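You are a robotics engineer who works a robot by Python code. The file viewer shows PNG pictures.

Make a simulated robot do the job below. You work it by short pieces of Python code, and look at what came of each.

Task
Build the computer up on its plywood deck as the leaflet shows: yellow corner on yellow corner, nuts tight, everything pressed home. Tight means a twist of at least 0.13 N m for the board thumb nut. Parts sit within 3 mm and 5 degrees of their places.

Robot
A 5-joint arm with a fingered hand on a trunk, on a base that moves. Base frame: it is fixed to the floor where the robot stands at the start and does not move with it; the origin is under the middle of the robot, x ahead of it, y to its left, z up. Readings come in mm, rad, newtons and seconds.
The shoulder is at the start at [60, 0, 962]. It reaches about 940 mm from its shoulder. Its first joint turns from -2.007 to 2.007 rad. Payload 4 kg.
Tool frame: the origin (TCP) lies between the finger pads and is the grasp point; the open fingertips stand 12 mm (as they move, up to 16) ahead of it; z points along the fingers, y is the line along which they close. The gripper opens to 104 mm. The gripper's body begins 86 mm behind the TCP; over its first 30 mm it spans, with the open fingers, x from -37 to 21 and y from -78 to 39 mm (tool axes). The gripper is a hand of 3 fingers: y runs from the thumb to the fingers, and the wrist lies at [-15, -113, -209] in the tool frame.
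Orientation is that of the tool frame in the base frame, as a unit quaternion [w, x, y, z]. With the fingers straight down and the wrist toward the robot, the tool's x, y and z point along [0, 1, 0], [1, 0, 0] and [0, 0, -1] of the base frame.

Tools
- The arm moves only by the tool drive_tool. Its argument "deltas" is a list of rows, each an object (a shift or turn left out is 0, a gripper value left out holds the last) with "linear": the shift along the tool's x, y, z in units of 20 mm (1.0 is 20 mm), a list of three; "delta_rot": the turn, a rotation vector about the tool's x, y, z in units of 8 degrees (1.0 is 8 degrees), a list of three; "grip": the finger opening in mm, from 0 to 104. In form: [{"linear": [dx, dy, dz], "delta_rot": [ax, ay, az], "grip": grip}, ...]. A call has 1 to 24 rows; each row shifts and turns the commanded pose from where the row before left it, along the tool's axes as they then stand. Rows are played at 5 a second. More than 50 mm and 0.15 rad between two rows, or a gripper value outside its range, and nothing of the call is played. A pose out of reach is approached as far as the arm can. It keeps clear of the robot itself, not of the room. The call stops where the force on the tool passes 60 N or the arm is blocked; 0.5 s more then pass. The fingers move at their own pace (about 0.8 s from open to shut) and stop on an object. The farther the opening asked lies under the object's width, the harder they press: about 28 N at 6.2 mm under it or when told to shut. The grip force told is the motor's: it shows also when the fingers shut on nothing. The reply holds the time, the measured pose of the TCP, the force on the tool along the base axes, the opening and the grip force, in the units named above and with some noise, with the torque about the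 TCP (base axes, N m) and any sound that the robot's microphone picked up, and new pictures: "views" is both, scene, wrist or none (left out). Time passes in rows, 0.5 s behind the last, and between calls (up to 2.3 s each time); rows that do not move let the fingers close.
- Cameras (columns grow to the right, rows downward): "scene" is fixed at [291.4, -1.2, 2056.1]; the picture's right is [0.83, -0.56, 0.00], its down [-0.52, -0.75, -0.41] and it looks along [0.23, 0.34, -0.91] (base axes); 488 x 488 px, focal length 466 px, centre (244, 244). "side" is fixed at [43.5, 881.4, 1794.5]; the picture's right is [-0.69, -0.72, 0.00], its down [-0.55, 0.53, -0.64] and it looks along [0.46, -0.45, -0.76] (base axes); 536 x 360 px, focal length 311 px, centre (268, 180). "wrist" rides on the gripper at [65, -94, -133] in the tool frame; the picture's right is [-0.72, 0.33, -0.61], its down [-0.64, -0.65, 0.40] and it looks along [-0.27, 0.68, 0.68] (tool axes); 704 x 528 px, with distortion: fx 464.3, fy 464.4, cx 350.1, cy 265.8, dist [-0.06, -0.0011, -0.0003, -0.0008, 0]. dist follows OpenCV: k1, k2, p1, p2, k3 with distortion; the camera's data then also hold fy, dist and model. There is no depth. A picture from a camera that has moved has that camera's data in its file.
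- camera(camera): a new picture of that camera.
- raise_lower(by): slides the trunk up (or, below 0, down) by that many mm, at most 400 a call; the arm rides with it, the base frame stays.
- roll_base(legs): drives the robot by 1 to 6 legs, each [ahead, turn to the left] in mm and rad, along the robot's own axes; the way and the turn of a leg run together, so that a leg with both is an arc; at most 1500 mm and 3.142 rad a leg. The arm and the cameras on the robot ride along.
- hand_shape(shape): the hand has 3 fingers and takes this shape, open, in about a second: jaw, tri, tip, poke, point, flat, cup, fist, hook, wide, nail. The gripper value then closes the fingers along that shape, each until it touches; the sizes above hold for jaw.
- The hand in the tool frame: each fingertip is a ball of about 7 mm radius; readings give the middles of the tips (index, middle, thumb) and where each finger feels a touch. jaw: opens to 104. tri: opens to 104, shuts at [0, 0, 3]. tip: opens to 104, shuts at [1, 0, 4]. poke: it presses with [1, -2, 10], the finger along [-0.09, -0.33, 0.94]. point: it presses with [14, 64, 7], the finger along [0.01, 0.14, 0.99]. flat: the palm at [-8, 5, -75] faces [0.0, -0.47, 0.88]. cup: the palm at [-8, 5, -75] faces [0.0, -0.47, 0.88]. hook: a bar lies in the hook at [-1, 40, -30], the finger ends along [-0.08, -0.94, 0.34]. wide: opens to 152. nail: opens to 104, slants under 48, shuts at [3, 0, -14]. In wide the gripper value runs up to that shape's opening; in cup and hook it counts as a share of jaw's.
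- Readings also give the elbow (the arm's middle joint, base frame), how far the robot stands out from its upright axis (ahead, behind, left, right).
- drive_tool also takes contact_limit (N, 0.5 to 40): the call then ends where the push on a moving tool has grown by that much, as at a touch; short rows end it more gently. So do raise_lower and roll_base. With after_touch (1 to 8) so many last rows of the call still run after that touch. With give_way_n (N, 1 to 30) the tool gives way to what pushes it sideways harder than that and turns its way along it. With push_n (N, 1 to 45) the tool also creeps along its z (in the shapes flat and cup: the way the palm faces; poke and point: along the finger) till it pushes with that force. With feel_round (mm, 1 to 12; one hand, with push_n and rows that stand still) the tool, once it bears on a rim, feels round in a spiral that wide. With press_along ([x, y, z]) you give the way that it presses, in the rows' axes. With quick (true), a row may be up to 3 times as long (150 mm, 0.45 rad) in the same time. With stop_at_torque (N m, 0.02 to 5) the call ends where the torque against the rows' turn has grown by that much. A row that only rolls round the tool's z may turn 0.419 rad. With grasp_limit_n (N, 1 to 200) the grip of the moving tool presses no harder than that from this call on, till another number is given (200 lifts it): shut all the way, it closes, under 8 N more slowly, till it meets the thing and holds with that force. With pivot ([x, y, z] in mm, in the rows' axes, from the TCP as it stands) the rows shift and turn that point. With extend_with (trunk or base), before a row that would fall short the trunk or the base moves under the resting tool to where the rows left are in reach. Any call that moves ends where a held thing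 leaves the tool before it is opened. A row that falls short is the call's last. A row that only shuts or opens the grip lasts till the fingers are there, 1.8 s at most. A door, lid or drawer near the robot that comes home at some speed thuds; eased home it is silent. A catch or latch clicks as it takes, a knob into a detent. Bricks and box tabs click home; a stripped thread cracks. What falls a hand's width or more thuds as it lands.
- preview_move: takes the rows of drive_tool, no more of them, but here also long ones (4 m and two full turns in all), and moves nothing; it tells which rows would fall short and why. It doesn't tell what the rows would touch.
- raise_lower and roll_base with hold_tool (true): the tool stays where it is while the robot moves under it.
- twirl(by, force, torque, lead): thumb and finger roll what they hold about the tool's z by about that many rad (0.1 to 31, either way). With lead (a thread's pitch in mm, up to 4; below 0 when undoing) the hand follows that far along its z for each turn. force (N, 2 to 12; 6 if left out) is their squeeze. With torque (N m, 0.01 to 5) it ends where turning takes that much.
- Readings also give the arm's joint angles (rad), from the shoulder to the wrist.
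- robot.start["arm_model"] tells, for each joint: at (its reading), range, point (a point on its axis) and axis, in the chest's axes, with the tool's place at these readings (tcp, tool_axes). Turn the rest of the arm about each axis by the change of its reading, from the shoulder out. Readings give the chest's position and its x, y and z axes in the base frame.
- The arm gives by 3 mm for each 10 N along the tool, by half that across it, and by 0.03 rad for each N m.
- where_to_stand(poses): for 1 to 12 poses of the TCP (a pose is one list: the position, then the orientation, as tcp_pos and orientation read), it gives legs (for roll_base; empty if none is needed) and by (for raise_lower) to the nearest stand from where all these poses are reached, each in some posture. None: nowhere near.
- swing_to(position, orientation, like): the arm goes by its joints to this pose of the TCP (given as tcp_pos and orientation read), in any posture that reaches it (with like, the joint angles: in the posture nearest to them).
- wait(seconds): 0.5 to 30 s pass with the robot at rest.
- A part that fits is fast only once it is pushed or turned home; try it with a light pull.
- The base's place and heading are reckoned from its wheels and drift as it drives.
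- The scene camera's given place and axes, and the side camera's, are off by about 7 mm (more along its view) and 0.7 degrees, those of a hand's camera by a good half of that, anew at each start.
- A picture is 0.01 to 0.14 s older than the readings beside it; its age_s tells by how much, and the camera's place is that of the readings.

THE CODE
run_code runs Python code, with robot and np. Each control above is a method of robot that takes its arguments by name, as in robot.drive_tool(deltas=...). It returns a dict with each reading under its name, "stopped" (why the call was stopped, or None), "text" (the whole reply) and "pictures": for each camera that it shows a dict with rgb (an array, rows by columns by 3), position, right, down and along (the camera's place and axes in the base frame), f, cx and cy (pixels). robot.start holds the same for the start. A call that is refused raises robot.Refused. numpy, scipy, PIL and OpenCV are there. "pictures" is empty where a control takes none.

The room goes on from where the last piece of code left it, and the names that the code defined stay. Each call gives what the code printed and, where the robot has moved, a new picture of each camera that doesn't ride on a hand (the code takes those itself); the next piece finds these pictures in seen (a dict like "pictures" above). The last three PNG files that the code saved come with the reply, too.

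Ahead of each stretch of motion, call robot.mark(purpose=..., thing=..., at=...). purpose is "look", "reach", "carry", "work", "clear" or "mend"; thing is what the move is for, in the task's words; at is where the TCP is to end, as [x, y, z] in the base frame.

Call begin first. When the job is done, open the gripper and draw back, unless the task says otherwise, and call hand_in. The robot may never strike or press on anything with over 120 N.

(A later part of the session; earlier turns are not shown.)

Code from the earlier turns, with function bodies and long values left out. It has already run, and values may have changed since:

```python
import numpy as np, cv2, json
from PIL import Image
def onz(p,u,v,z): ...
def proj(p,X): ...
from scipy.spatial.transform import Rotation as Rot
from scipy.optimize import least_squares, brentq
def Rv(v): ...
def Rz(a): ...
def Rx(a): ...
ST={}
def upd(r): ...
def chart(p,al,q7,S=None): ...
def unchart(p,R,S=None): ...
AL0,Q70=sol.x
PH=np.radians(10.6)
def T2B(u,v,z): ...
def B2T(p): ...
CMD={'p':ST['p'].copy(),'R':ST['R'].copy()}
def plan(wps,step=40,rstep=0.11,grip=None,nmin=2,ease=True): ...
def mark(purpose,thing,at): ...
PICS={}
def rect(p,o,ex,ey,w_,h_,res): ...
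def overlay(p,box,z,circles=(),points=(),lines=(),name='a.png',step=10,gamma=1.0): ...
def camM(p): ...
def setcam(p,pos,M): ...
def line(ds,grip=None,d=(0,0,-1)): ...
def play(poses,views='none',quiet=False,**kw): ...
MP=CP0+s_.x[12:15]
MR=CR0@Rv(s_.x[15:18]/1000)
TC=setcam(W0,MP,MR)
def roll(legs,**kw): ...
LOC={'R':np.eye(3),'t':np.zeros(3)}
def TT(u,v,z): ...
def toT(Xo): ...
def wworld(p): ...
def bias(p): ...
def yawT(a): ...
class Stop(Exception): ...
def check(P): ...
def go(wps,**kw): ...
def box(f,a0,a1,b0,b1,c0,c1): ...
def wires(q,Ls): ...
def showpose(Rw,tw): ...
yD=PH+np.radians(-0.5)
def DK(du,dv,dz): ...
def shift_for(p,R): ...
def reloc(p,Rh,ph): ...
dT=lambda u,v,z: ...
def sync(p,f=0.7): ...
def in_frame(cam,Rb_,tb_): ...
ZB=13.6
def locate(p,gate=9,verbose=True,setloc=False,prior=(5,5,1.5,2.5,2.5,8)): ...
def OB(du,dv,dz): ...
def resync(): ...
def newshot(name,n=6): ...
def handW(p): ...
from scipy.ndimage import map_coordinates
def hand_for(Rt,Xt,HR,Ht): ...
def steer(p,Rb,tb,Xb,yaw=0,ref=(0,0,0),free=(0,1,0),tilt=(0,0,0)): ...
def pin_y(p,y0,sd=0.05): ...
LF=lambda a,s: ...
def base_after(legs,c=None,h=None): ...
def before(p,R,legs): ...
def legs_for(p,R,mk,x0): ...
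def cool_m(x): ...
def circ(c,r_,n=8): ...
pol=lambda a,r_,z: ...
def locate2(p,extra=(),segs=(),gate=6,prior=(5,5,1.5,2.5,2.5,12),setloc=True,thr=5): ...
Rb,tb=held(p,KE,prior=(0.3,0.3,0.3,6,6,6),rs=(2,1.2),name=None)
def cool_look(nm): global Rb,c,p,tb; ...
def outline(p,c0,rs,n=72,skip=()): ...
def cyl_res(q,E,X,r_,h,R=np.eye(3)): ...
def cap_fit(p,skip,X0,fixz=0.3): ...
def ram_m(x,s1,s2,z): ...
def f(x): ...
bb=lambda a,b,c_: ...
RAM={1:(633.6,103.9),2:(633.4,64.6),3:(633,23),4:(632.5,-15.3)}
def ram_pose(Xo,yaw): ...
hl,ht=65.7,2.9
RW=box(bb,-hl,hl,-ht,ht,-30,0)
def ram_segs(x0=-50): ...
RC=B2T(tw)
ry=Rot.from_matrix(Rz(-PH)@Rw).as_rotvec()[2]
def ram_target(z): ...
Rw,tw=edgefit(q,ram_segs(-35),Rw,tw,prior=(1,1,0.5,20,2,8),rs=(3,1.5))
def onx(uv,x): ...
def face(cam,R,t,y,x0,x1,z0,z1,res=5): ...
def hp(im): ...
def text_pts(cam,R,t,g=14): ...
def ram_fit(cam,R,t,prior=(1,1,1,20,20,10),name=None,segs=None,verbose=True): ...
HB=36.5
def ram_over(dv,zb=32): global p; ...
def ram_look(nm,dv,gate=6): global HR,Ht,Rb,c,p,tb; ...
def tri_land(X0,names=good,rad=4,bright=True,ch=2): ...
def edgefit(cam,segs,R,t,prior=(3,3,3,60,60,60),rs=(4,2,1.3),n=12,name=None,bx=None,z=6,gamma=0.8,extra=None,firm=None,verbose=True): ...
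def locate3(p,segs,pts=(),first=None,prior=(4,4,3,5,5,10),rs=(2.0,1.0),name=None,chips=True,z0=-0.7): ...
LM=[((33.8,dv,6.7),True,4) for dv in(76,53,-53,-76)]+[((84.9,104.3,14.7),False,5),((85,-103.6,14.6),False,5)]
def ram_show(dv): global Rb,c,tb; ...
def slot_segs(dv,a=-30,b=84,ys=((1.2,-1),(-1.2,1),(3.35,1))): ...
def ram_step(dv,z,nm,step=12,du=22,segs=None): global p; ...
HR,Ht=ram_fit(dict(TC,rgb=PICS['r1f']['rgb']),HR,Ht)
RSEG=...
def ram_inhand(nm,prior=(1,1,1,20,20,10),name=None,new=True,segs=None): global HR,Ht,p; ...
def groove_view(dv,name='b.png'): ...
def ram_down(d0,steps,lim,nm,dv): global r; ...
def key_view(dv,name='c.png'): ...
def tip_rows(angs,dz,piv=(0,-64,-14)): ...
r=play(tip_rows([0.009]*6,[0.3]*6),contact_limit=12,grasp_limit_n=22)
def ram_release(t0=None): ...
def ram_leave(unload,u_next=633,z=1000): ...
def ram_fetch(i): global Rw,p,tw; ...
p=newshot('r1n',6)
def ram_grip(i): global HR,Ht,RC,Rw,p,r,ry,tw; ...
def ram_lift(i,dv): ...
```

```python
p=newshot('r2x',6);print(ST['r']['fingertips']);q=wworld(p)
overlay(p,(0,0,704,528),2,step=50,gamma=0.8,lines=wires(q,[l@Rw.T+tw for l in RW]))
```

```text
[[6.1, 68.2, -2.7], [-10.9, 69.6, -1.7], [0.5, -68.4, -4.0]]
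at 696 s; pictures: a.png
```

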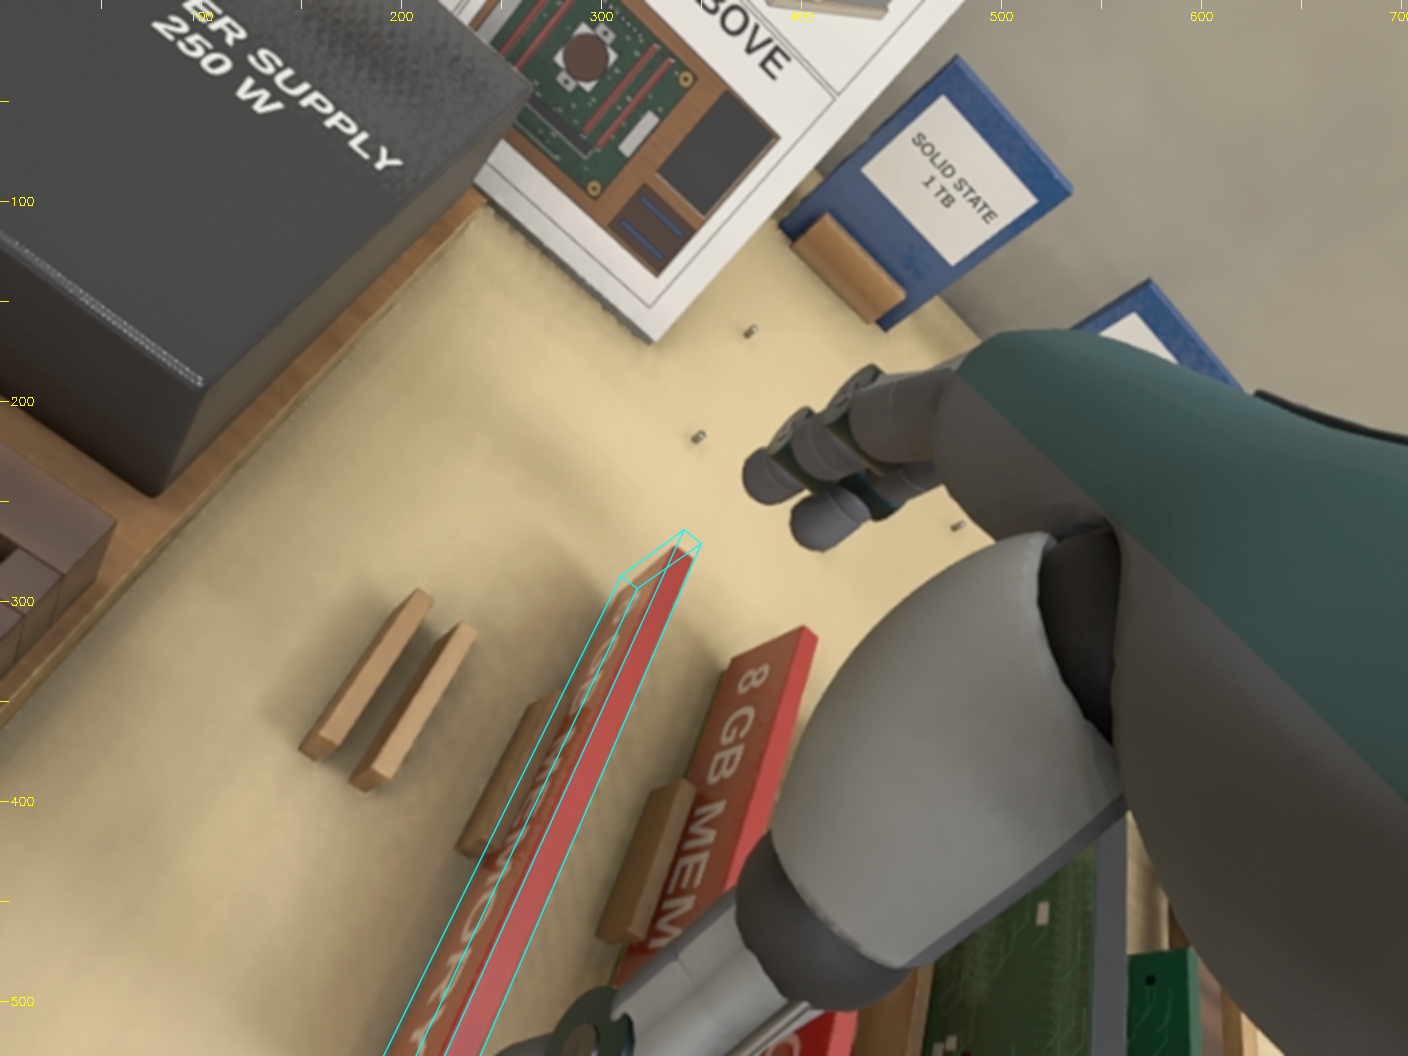

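```python
Rw2,tw2=Rz(PH-0.008)@Rx(-0.08),tw+T2B(-5,0.8,0)
Rw2,tw2=edgefit(q,ram_segs(-45),Rw2,tw2,prior=(3,2,0.15,60,0.5,15),rs=(3,1.5),name='a.png',z=4);showpose(Rw2,tw2)
```

```text
edgefit 93 of 96 med [-0.1  0.1  0.  -0.1 -0.1  0.1  0.   0.1] shift [-1.1 -0.7  0.   8.5  0.  -2.8] sd [0.2 0.1 0.1 2.6 0.5 1. ]
  centre [624.3  62.6 897.2] rot about u,v,z deg [-4.1, -0.06, -0.62]
at 696 s; pictures: a.png
```

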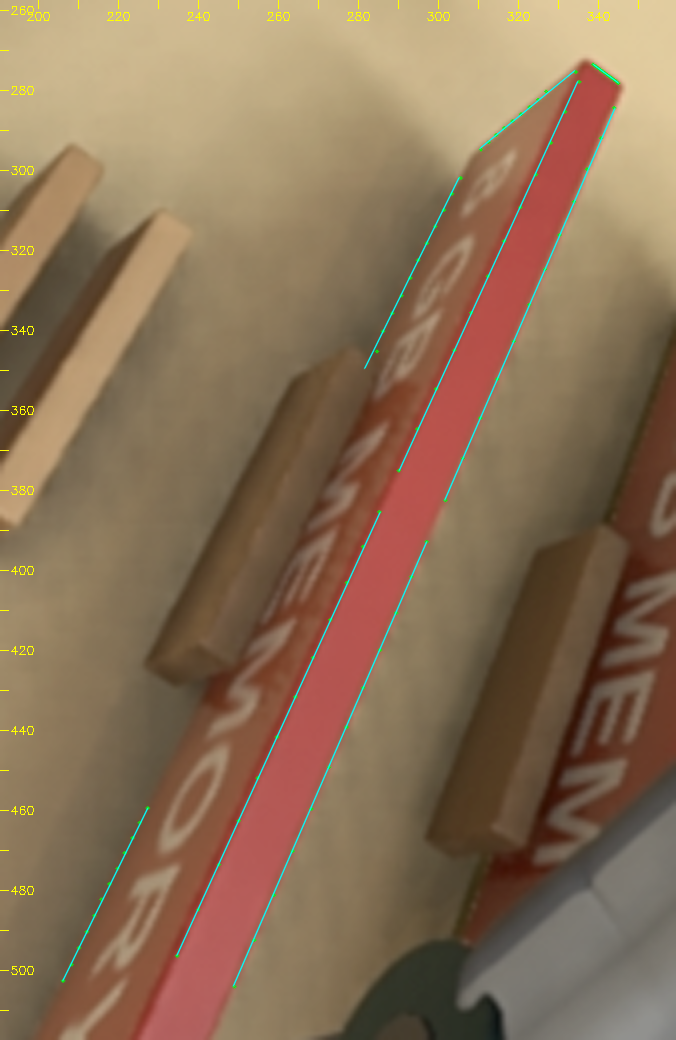

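```python
Rw,tw=Rw2,tw2
def ram_grip(i,tag=''):
    global p,Rw,tw,RC,ry,HR,Ht,r
    sync(p,0.8);RC=B2T(tw+Rw@[0,0,-3]);ry=Rot.from_matrix(Rz(-PH)@Rw).as_rotvec()[2]
    pR,al,q7=ram_target(890.5)
    go([(pR+[0,0,18],al,q7),(pR,al,q7)],step=20,grip=144,quiet=True)
    p=newshot('r%db'%i+tag,6);q=wworld(p);ph,Rh=handW(p)
    Rw,tw=edgefit(q,ram_segs(-35),Rw,tw,prior=(1,1,0.2,10,0.5,5),rs=(3,1.5))
    tp=np.array([Rw.T@(ph+Rh@np.array(t_)-tw) for t_ in [(5.9,77.4,-10),(0,-78,-11)]]);print(' tips in stick',np.round(tp,1).tolist())
    e=-tp.mean(0);assert np.abs(tp[:,1]).max()<3.5 and abs(e[0])<4
    p1=CMD['p']+LOC['R']@Rw@np.array([e[0]*(abs(e[0])>1.5),0.8*e[1]*(abs(e[1])>0.7),-2.6+e[2]])
    r=play([(p1,CMD['R'],136),(p1,CMD['R'],122),(p1,CMD['R'],122)],grasp_limit_n=9);print(r['fingertips'])
    assert r['grip_force']>5
    ph1=ph+(p1-p['cp'])@LOC['R'];HR,Ht=Rh.T@Rw,Rh.T@(tw-ph1)
    ram_inhand('r%dc'%i+tag,prior=(1,1,1.5,20,30,8),segs=RSEG[:5])
def ram_ease(i,dv,tag=''):
    global r
    mark('carry','memory stick',OB(22,dv,26))
    r=play(line([2,2.5,3,3.5],d=(0,0,1)),grasp_limit_n=7);print(r['fingertips'])
    ram_inhand('r%dd'%i+tag,prior=(1,1,1.5,20,30,8),segs=RSEG[:5])
mark('mend','memory stick',TT(624,62,885))
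play([(CMD['p'].copy(),CMD['R'],146)],quiet=True)
ram_grip(2,'x');ram_ease(2,53,'x');overlay(p,(200,150,500,528),3,step=20,name='b.png',gamma=0.8)
```

```text
lean 0.32
  edgefit 92 of 96 med [-0.2  0.1  0.  -0.  -0.1  0.   0.1  0.1] shift [ 0.5  0.6  0.  -4.1 -0.  -0.2] sd [0.3 0.1 0.2 2.4 0.5 1. ]
 tips in stick [[77.3, -1.3, -3.6], [-78.2, -0.1, -1.9]]
time_s=699.9 | stopped=None | force=[0.7, 0.6, 1.6] | moment=[0.03, -0.04, -0.01] | finger_gap=134.7 | grip_force=8.9 | tcpT [625.   52.5 886.2]
   > mean force: [0.23, 0.1, 1.75]
   > touch: [[5.7, 67.5, -12.2], -, [-0.6, -64.1, -11.8]]
   off cmd [ 0.8 -0.5  1.6] [0.0, -0.003, -0.001]
[[5.9, 74.0, -7.4], [-11.2, 70.9, -5.0], [0.2, -74.0, -6.8]]
  edgefit 58 of 60 med [-0.2  0.   0.1  0.   0. ] shift [-0.1  0.2  0.3 -2.3 -0.8 -1.2] sd [0.2 0.2 0.4 3.9 4.1 1.9]
  text 6 0.15
  ends in hand [[7.1, 66.3, -12.3], [0.6, -64.9, -12.9]] roll 4.4
time_s=701.2 | stopped=None | force=[0.4, 0.6, 0.0] | moment=[0.0, 0.05, 0.01] | finger_gap=131.7 | grip_force=6.6 | tcpT [622.6  52.7 895.6]
   > touch: [[6.4, 67.4, -9.7], -, [-0.3, -65.1, -11.5]]
   off cmd [-1.6 -0.8 -0. ] [0.0, -0.0, -0.001]
[[5.9, 74.0, -7.4], [-10.5, 70.2, -3.7], [0.2, -73.0, -5.8]]
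  edgefit 57 of 60 med [-0.3  0.1  0.1  0.2  0.1] shift [-0.1  0.1  0.2 -1.   0.  -0.7] sd [0.2 0.2 0.4 4.  4.3 1.9]
  text 6 0.18
  ends in hand [[7.2, 66.1, -10.3], [0.4, -65.0, -12.9]] roll 4.1
at 701 s; pictures: scene, side, b.png
```

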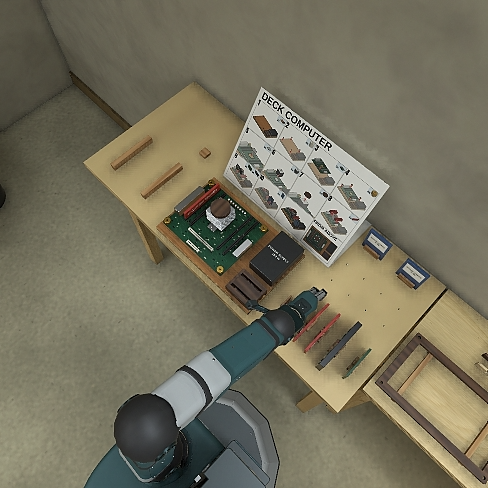

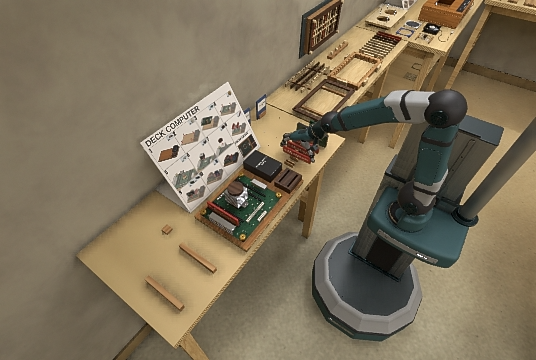

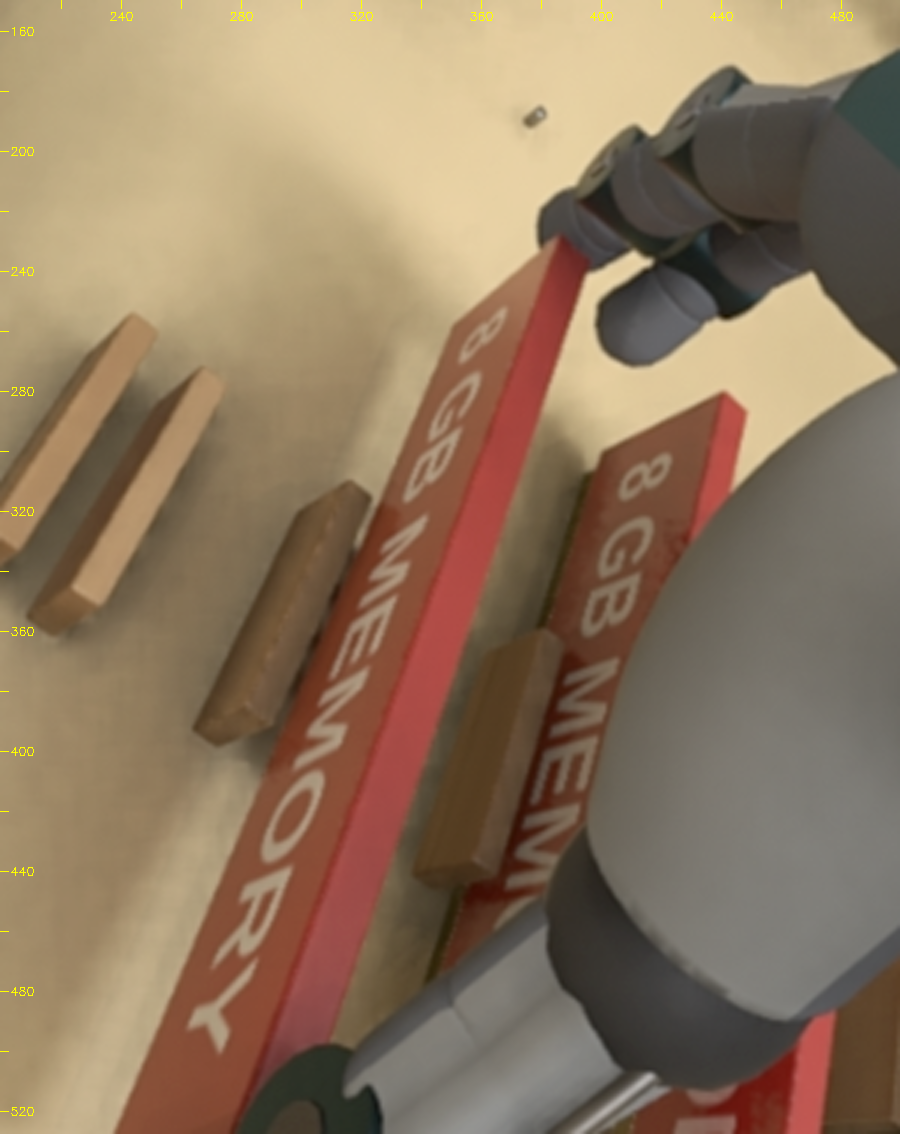

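```python
def ram_lift(i,dv):
    al,q7,_,_=unchart(CMD['p'],CMD['R']);t0=toT(CMD['p'])
    P=line([6,11],d=(0,0,1));keep=dict(CMD);CMD['p']=P[-1][0].copy()
    P+=plan([(TT(t0[0]+1,t0[1],935),al,q7),(TT(t0[0]+18,t0[1],985),al,q7),(TT(668,t0[1]-1,1016),al,q7)],step=30);CMD.update(keep)
    assert not check(P)
    r=play(P)
    if r['stopped']: raise Stop(r['stopped'])
    ram_inhand('r%df'%i,prior=(1,1,1.5,20,30,8))
    im=face(dict(TC,rgb=p['rgb']),HR,Ht,0.7,-70,70,-42,-22,10);Image.fromarray((255*(im/255.)**0.6).astype(np.uint8)).save('a.png')
ram_lift(2,53)
```

```text
time_s=703.1 | stopped=None | force=[0.8, 0.4, 0.0] | moment=[0.04, 0.02, 0.01] | finger_gap=131.7 | grip_force=7.3 | tcpT [ 666.9   51.6 1015.3]
   > touch: [[5.9, 68.0, -9.7], -, [0.0, -64.7, -11.4]]
   off cmd [-0.7  0.4 -0.7] [0.001, 0.001, -0.002]
  edgefit 84 of 84 med [-0.1 -0.1 -0.4 -0.1 -0.1 -0.1 -0.1] shift [ 0.  -0.  -0.   0.1 -0.   0.1] sd [0.2 0.2 0.4 3.8 2.6 1.9]
  text 6 0.27
  ends in hand [[7.3, 66.2, -10.1], [0.4, -65.0, -12.7]] roll 4.5
at 703 s; pictures: scene, side, a.png
```

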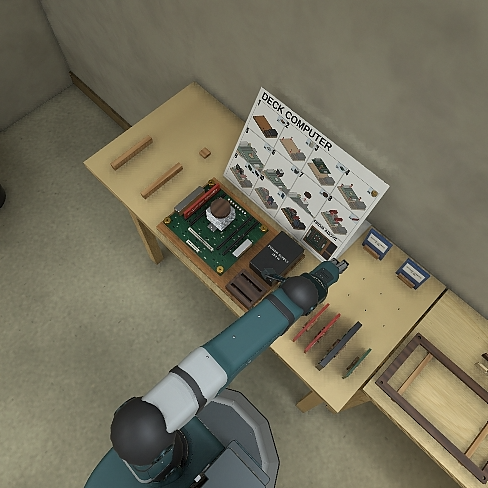

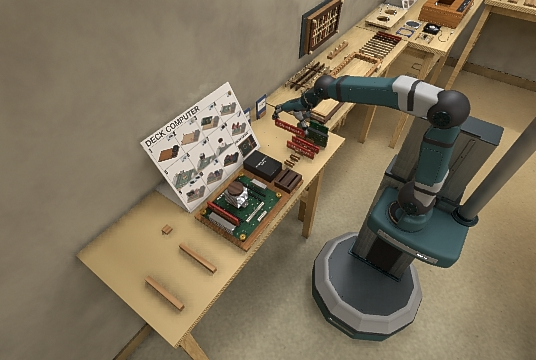

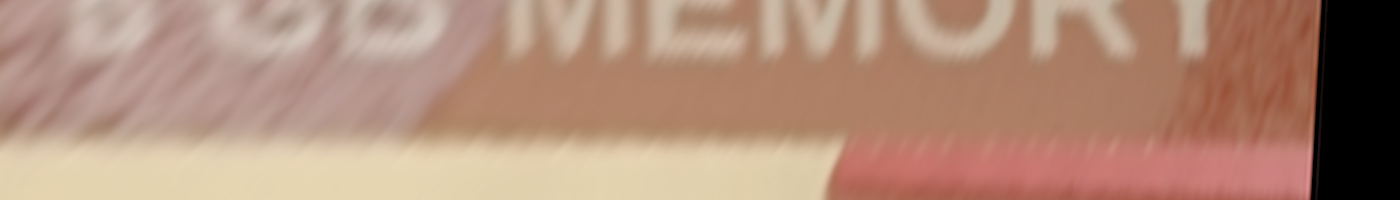

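```python
RSEG2=RSEG[:5]+[((-50,ht,-30),(5,ht,-30),(1,0.5,0)),((16,ht,-30),(62,ht,-30),(1,0.5,0))]
ram_inhand('r2f',new=False,segs=RSEG2)
def ram_over(dv,zb=30,rollc=0):
    global p
    pS,RS=hand_for(LOC['R']@Rz(yD)@Rx(np.radians(rollc)),OB(21,dv+1,zb+HB),HR,Ht);s_=shift_for(pS,RS);r=roll([(s_,0)])
    if r['stopped']: raise Stop(r['stopped'])
    al1,q1,off,_=unchart(pS,RS);print(' off',off)
    go([(pS+[0,0,25],al1,q1),(pS,al1,q1)],step=28)
ram_over(53,zb=34,rollc=-2)
ram_inhand('r2g',prior=(0.5,0.5,0.5,10,30,5),segs=RSEG2);locate(p,gate=10)
overlay(p,(0,0,704,528),2,step=50,gamma=0.6,lines=wires(p['bcam'],box(bb,-48,92,53-3.35,53+3.35,0,6.6)[1:2]))
```

```text
edgefit 83 of 84 med [-0.1  0.  -0.3  0.  -0.  -0.1 -0.1] shift [ 0.1 -0.1 -0.1  0.5 -0.7  0.3] sd [0.2 0.2 0.4 3.7 2.9 1.8]
  text 6 0.26
  ends in hand [[7.3, 66.3, -10.1], [0.3, -64.9, -12.5]] roll 4.3
time_s=705.4 | stopped=None | force=[-0.4, 0.2, -0.1] | moment=[0.01, 0.01, -0.02] | finger_gap=132.3 | grip_force=7.2 | tcpT [ 676.1  404.7 1016.1]
   > touch: [[6.0, 69.3, -10.8], -, [0.3, -64.8, -12.7]]
   base [167.9 366.6  88.5] shoulder [169.4 426.6 962.2] odo [98.0, 388.7, 1.732] stands [286.0, 286.0, 326.0, 592.0] off cmd [-1.1 -0.9 -0.4] [-0.0, 0.003, -0.002]
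 off 0.0030963112881483477
time_s=706.7 | stopped=None | force=[-0.3, 0.1, -0.9] | moment=[0.02, 0.01, 0.03] | finger_gap=131.9 | grip_force=7.1 | tcpT [676.8 433.3 952.5]
   > touch: [[6.3, 68.6, -9.8], -, [-0.1, -64.9, -11.8]]
   off cmd [ 0.2 -0.9 -1.6] [0.001, -0.0, -0.003]
  edgefit 80 of 84 med [-0.4  0.1  0.3  0.5 -0.2  0.1 -0. ] shift [-0.   0.1  0.1  0.4  0.1  0.2] sd [0.2 0.2 0.3 3.  2.9 1.5]
  text 6 0.13
  ends in hand [[7.1, 66.3, -10.2], [0.3, -64.9, -12.9]] roll 3.7
  located with 1 chips, rms 0.0 shift [-3.2 -7.4 -0.1 -0.1  0.2 -0.9] hand [17.  42.6 57.2]
at 707 s; pictures: scene, side, a.png
```

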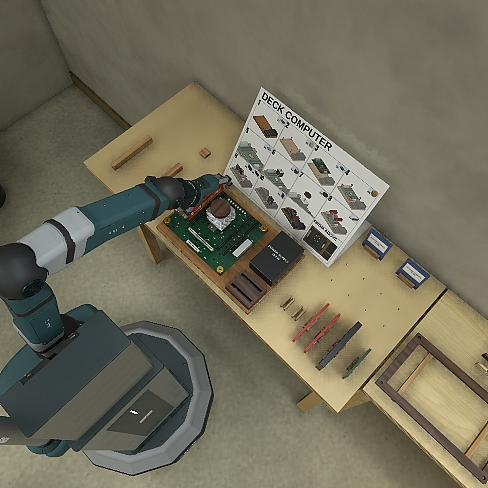

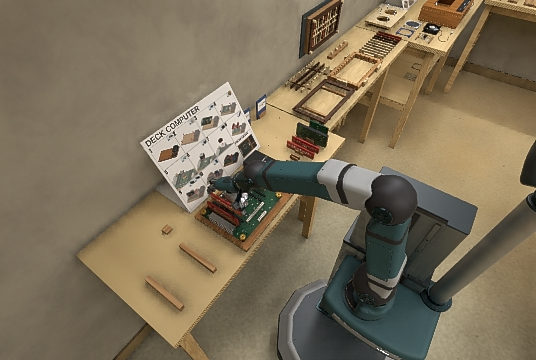

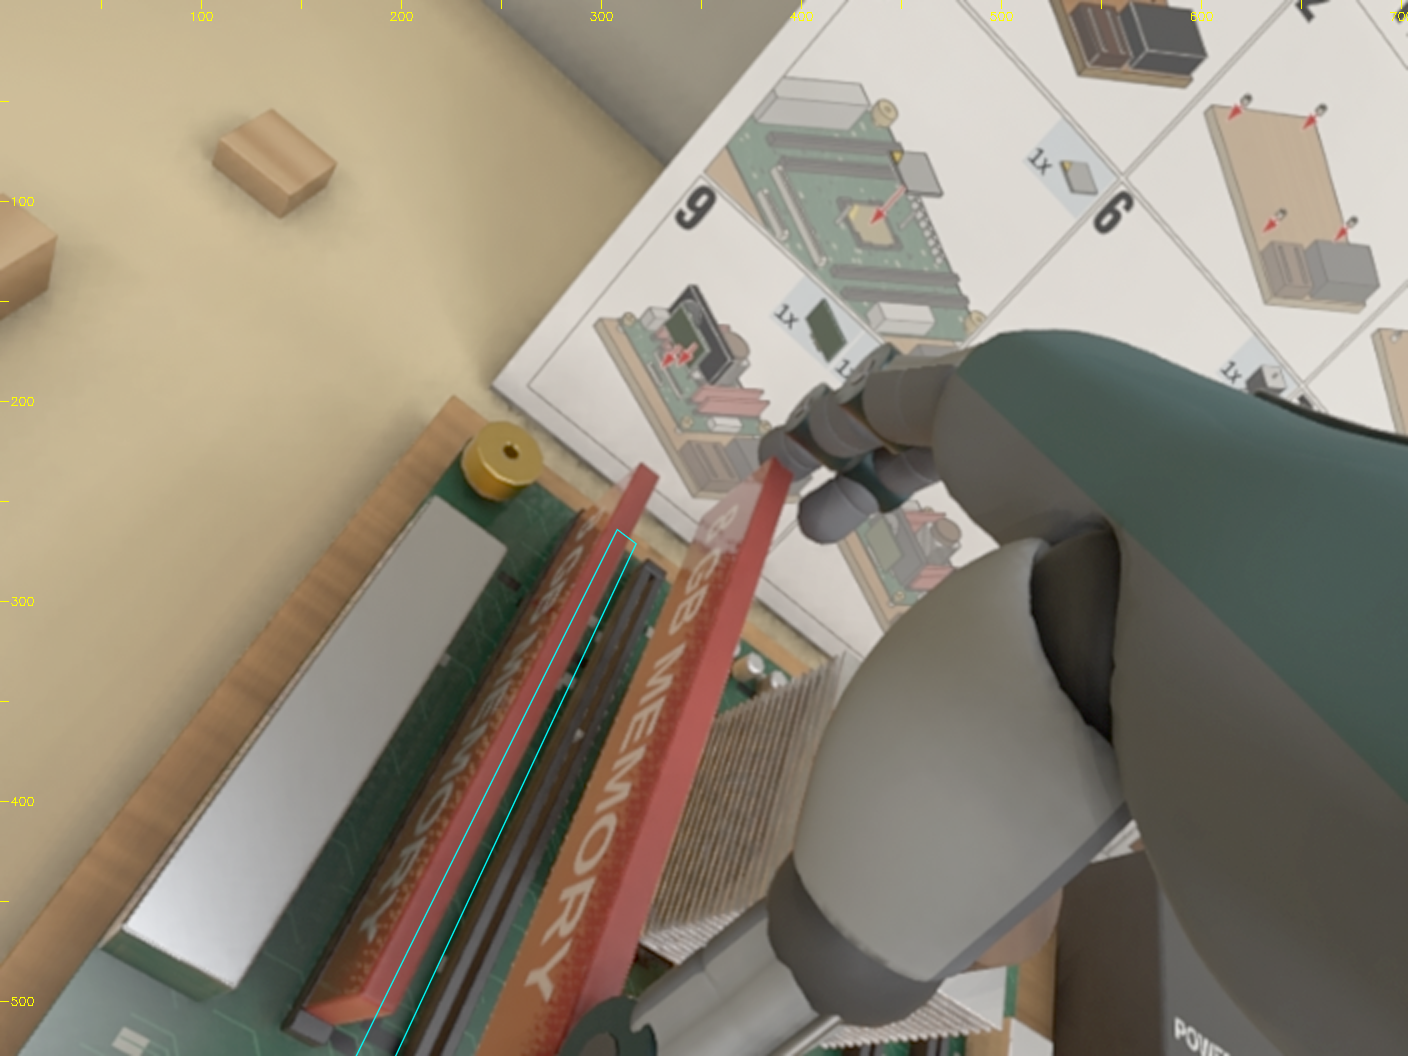

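```python
import inspect
p=PICS['r2g']
locate3(p,slot_segs(53),LM,first=[((84.9,104.3,14.7),(255.5,226)),((33.8,53,6.7),(289.5,367))],rs=(2.5,1.5))
ram_show(53)
Image.fromarray(p['rgb']).save('c.png')
```

```text
  edgefit 71 of 72 med [-0.1 -0.1  0.2 -0.4 -0.   0.1] shift [ 0.1 -0.1 -0.3  0.6  0.1 -0.2] sd [0.5 0.2 0.5 1.8 1.8 1.3]
  locate3: points 3 res [1.4, 1.4, 1.0] board moved [ 2.  -3.5 -0.5] [ -0.1  -0.  -11.4] hand [17.6 53.8 57.8]
  centre [18.2 57.  69.5] rot about du,dv,z deg [-1.46, 0.04, 0.45]
  blade ends [[83.9, 56.58, 33.0], [-47.5, 55.54, 33.11]]
at 707 s; pictures: a.png, c.png
```

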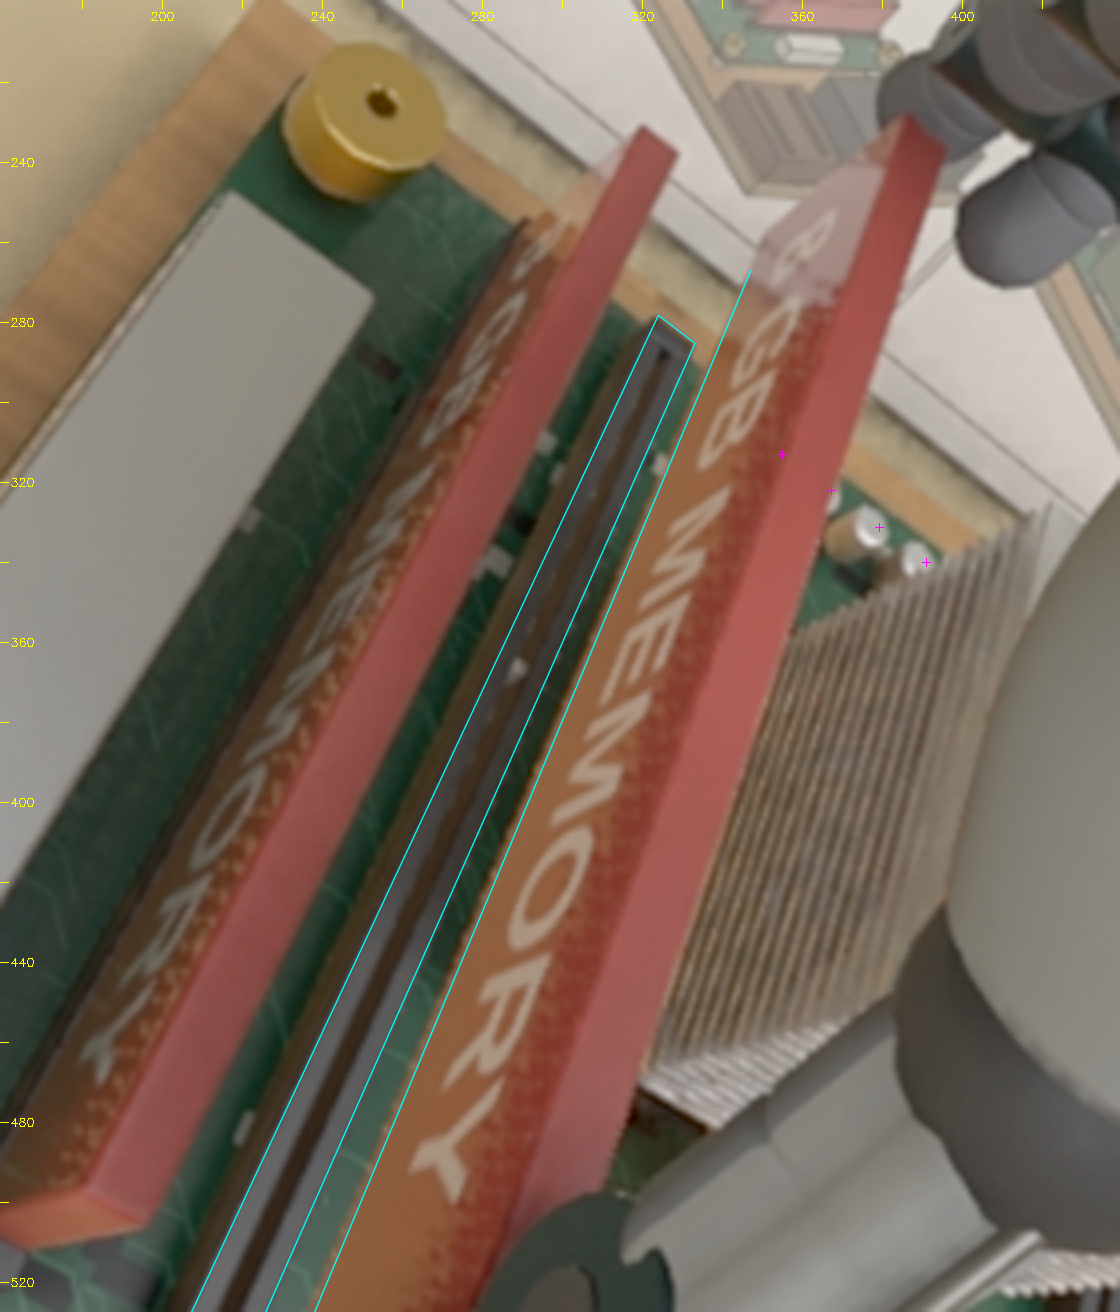

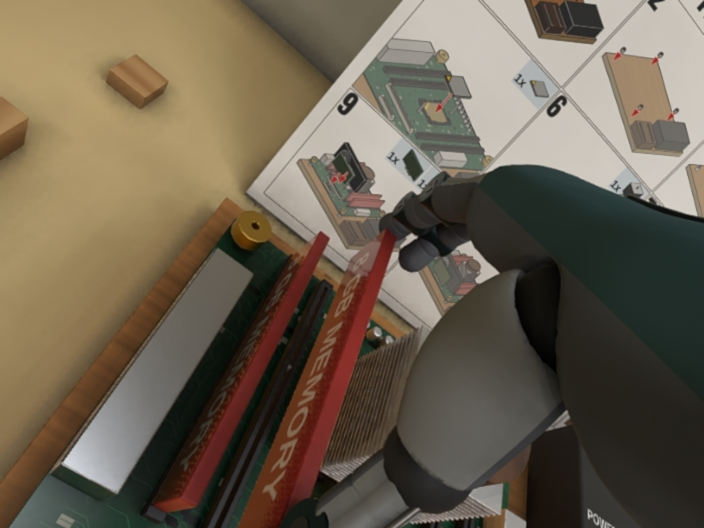

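```python
mark('carry','memory stick',OB(21,53,26))
p1,al1,q1=steer(p,Rb,tb,(20.9,53.9,13),ref=(0,0,-HB),free=(1,0,0))
go([(p1,al1,q1)],step=12,quiet=True)
ram_inhand('r2h',prior=(0.3,0.3,0.3,6,4,3),segs=RSEG2);locate3(p,slot_segs(53,ys=((3.35,1),)),LM,rs=(2.2,1.3));ram_show(53);groove_view(53);key_view(53)
```

```text
tilt deg -1.32 off 0.0017 move [  2.7  -2.2 -20.1]
  edgefit 80 of 84 med [-0.5  0.2  0.1  0.1 -0.1 -0.  -0.1] shift [-0.  -0.  -0.   0.4  0.2  0.2] sd [0.1 0.1 0.2 2.6 2.2 1.2]
  text 5 0.11
  ends in hand [[7.1, 66.2, -10.2], [0.4, -65.0, -13.0]] roll 3.6
  edgefit 14 of 24 med [-0.   0.1] shift [ 0.   0.1  0.2 -0.1  0.2 -1.3] sd [0.6 0.3 0.7 1.8 1.8 2.4]
  locate3: points 1 res [1.4] board moved [-1.2 -0.3 -0.4] [-0.4 -0.2 -3.5] hand [20.1 52.1 38.3]
  centre [20.6 55.3 50. ] rot about du,dv,z deg [-1.24, 0.15, 0.15]
  blade ends [[86.21, 54.71, 13.37], [-45.19, 54.36, 13.72]]
at 708 s; pictures: scene, side, a.png, b.png, c.png
```

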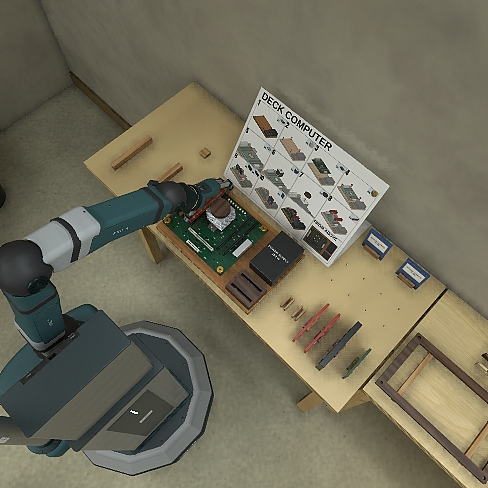

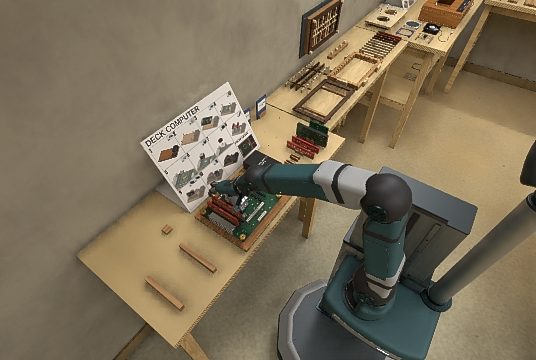

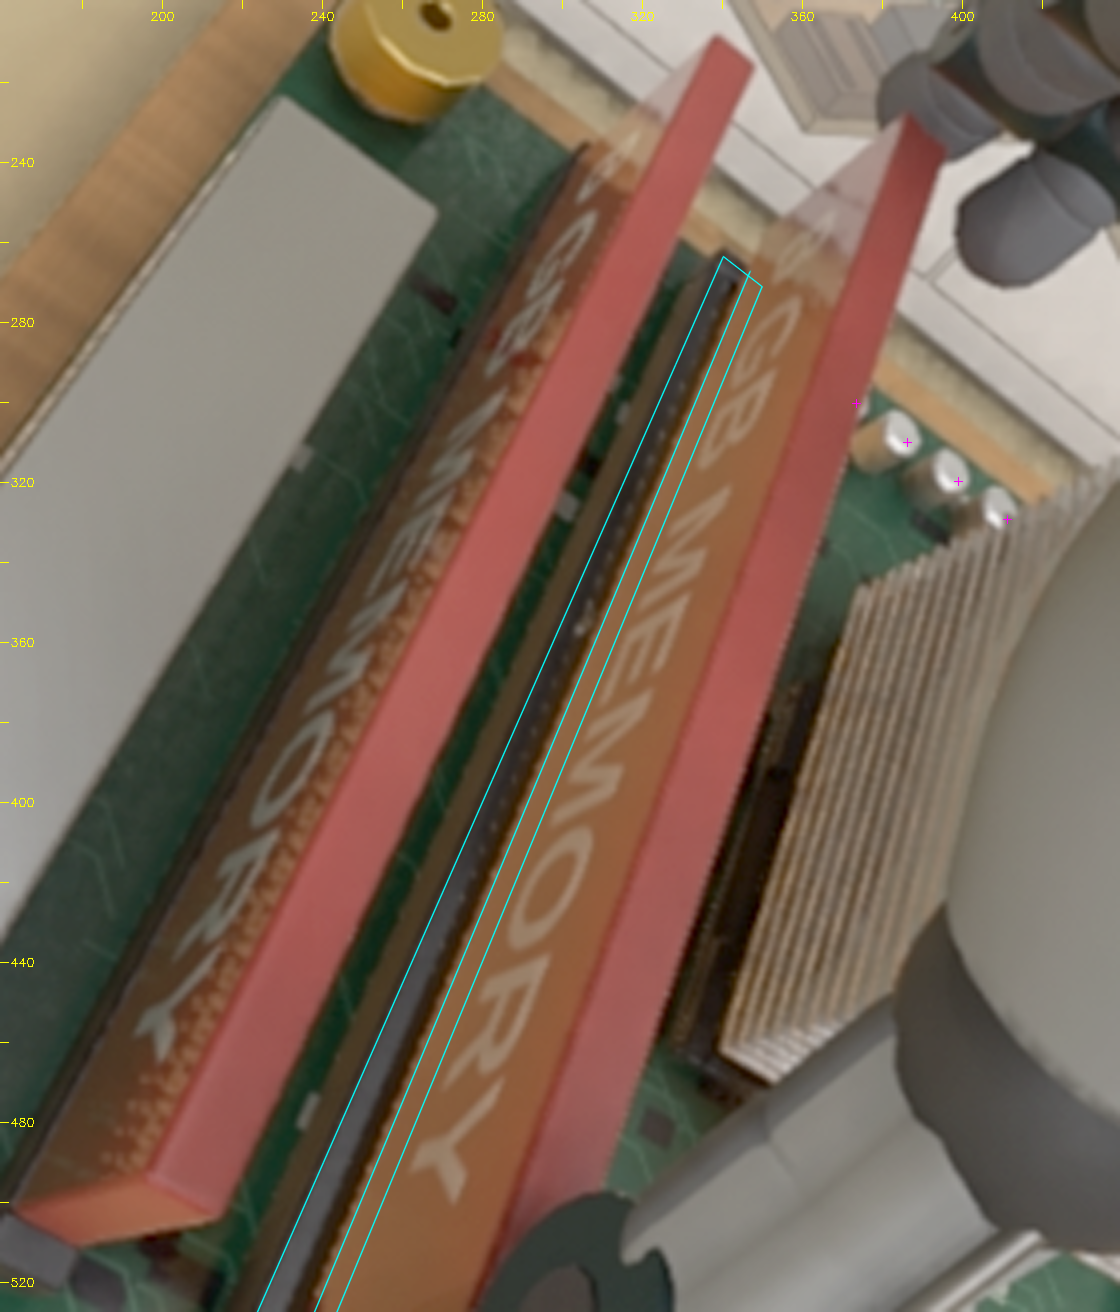

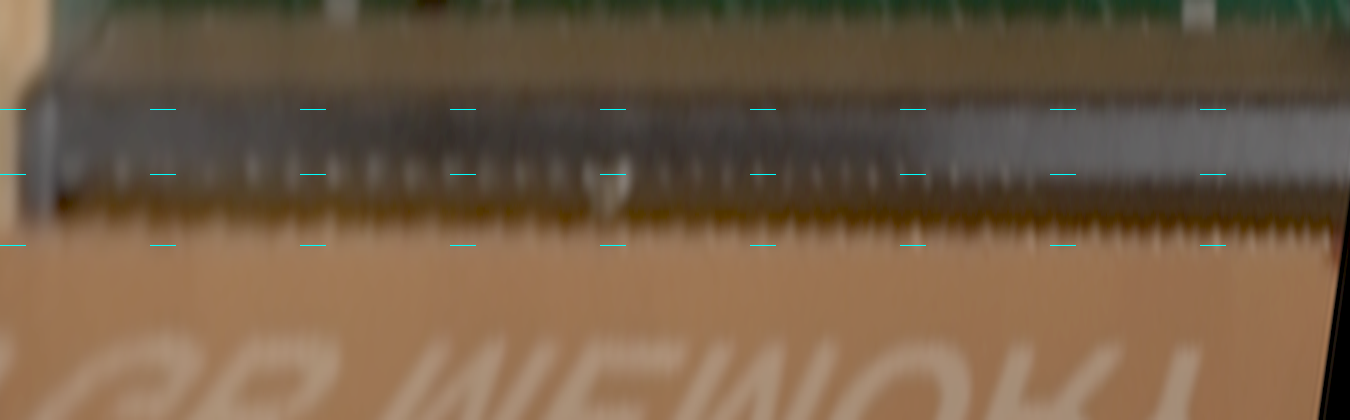

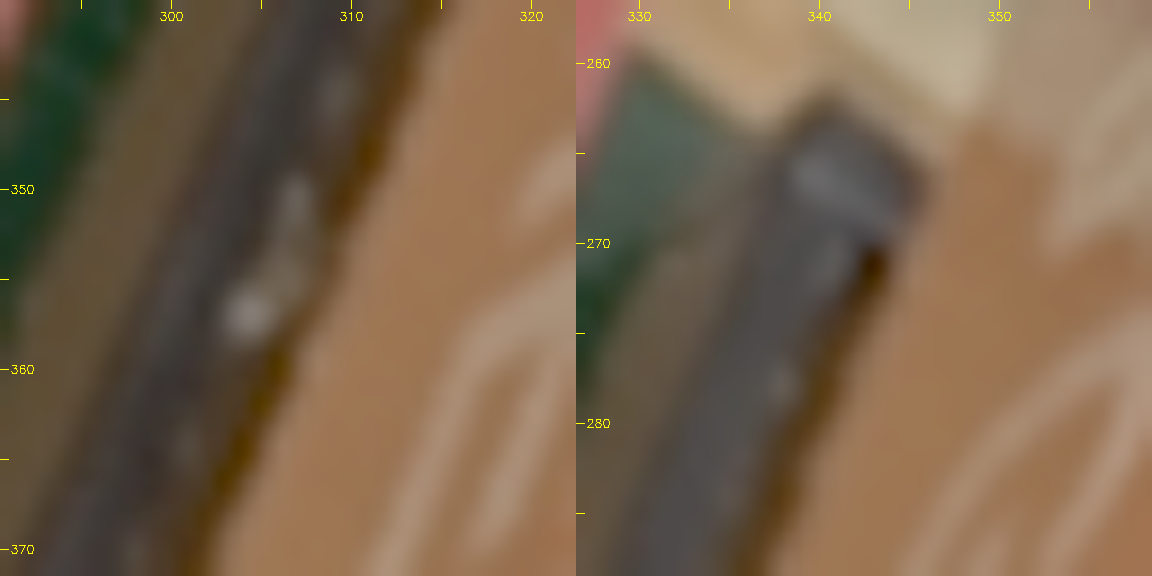

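```python
print(LM)
locate3(p,slot_segs(53,ys=((3.35,1),)),LM,first=[((84.9,104.3,14.7),(268.5,203.3)),((33.8,53,6.7),(305,356))],rs=(2.2,1.3));ram_show(53)
c=p['bcam'];print(c['position'])
for X in [(84.9,104.3,14.7),(33.8,53,6.7),(92,56.35,6.6)]+[[83.3,32-9.14*i,9] for i in range(4)]: print(X,proj(c,X))
print(RSEG2)
```

```text
[((33.8, 76, 6.7), True, 4), ((33.8, 53, 6.7), True, 4), ((33.8, -53, 6.7), True, 4), ((33.8, -76, 6.7), True, 4), ((84.9, 104.3, 14.7), False, 5), ((85, -103.6, 14.6), False, 5)]
  edgefit 4 of 24 med [-1.4 -0.5] shift [ 0.6 -0.7 -0.1  0.5  0.1 -3. ] sd [0.5 0.3 0.4 1.7 1.8 3.5]
  locate3: points 2 res [2.4, 0.1] board moved [ 0.7  1.1 -0.4] [ -0.1  -0.2 -13.6] hand [18.7 51.3 38.2]
  centre [19.2 54.5 50. ] rot about du,dv,z deg [-1.26, 0.14, 0.93]
  blade ends [[84.82, 54.78, 13.32], [-46.56, 52.65, 13.67]]
[-76.2 115.9 174.7]
(84.9, 104.3, 14.7) [270.7 203.9]
(33.8, 53, 6.7) [307.4 352.9]
(92, 56.35, 6.6) [341.4 262. ]
[83.3, 32.0, 9] [374.2 298.9]
[83.3, 22.86, 9] [387.  308.9]
[83.3, 13.719999999999999, 9] [399.5 318.7]
[83.3, 4.579999999999998, 9] [411.7 328.3]
[((-35, -2.9, 0), (0, -2.9, 0), (1, -1, 0)), ((5, -2.9, 0), (62, -2.9, 0), (1, -1, 0)), ((-35, 2.9, 0), (0, 2.9, 0), (1, 0, 0)), ((5, 2.9, 0), (62, 2.9, 0), (1, 0, 0)), ((65.7, 2.9, -10), (65.7, 2.9, -27), (1, -1, 0)), ((-50, 2.9, -30), (5, 2.9, -30), (1, 0.5, 0)), ((16, 2.9, -30), (62, 2.9, -30), (1, 0.5, 0))]
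at 708 s; pictures: a.png
```

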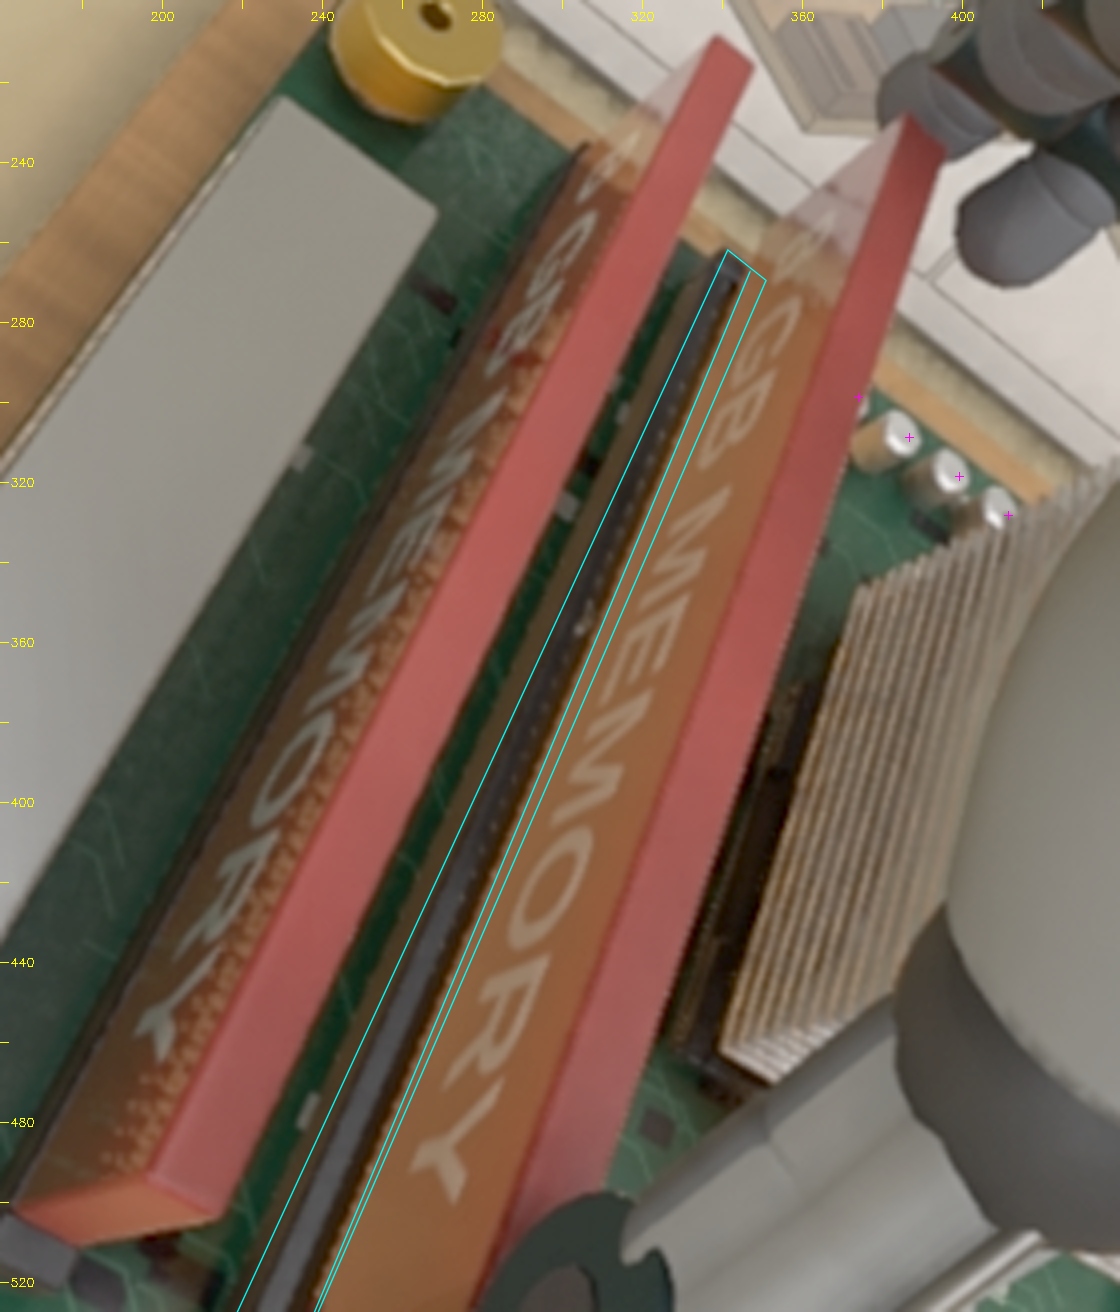

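```python
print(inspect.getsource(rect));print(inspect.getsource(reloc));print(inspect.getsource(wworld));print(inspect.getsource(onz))
def patch(c,X,h,s=5):
    return rect(c,np.array(X,float)+[h,h,0],np.array([0,-1.,0]),np.array([-1.,0,0]),2*h,2*h,s).astype(np.float32)
def follow(p0,p,pts,h=4,srch=(5,2),prior=(6,6,1.5,2,2,8),setloc=True,start=None):
    "locate picture p on the board by patches around the board points pts, as seen in the located picture p0"
    c0=p0['bcam'];cs=start or in_frame(wworld(p),Rz(yD),DK(0,0,ZB));cs=dict(cs,rgb=p['rgb']);x=np.zeros(6);s=5
    ph0=cs['position']-camM(cs)@MR.T@MP
    cx=lambda x:dict(setcam(cs,ph0+x[:3]+Rv(x[3:]/1000)@(cs['position']-ph0),Rv(x[3:]/1000)@camM(cs)),rgb=p['rgb'])
    for sr in srch:
        c=cx(x);ob=[]
        for X in pts:
            X=np.array(X,float);ok=True
            for cc in(c0,c):
                uv=proj(cc,X);d=X-cc['position']
                if d@cc['along']<0.65*np.linalg.norm(d) or not(8<uv[0]<696 and 8<uv[1]<520): ok=False
            if not ok: continue
            A=np.sqrt(patch(c0,X,h,s));B=np.sqrt(patch(c,X,h+sr,s));m=cv2.matchTemplate(B,A,cv2.TM_CCOEFF_NORMED)
            m=cv2.resize(m,None,fx=4,fy=4,interpolation=cv2.INTER_CUBIC);i,j=np.unravel_index(m.argmax(),m.shape)
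            d=np.array([-((i+.5)/4-.5)/s+sr,-((j+.5)/4-.5)/s+sr,0])
            if m.max()>0.7: ob.append((X,proj(c,X+d),m.max()))
        f=lambda x:np.r_[np.hstack([(proj(cx(x),X)-uv)/0.4 for X,uv,_ in ob]),x/np.array(prior)]
        x=least_squares(f,x,loss='cauchy').x
    c=cx(x);Rh=camM(c)@MR.T;ph=c['position']-Rh@MP;p['bcam']=c;p['bR']=Rh;p['bp']=ph
    print('  follow:',len(ob),'of',len(pts),'res',np.round([np.hypot(*(proj(c,X)-uv)) for X,uv,_ in ob],1).tolist(),'shift',x,'hand',ph)
    if setloc: reloc(p,Rz(yD)@Rh,DK(0,0,ZB)+Rz(yD)@ph)
    return ph,Rh
g=PICS['r2g'];c0=g['bcam']
F2=[onz(c0,uv,z) for uv,z in [((255,225),14.7),((253,293),28),((217,267),28),((254,310),1),((222,349),0.5),((296,329),0.5),((284,360),0.5),((221,501),0.5),((376,351),9),((388,359),9),((326,283),6.6),((324,235),38),((182,497),38)]]
print(np.round(F2,1).tolist())
follow(g,p,F2);ram_show(53)
```

```text
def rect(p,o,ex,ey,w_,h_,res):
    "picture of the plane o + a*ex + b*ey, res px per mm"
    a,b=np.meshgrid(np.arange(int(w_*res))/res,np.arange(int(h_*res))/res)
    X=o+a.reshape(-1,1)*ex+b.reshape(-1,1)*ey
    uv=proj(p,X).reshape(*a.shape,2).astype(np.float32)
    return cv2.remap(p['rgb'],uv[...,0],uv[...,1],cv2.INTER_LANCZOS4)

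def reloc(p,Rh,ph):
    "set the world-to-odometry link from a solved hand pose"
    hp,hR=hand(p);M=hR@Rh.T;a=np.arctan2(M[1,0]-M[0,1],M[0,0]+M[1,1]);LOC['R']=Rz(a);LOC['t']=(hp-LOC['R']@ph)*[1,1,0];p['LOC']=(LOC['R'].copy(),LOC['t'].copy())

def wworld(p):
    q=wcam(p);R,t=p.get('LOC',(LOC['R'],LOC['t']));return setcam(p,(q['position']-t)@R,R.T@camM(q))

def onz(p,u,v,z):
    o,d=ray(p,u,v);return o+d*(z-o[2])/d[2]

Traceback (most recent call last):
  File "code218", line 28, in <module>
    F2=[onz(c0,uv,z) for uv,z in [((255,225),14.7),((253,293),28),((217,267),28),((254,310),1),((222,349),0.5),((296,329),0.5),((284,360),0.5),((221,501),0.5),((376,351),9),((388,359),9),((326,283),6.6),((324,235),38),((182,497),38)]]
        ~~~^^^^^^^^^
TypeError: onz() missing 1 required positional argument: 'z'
at 708 s; pictures: none, as the robot has not moved
```

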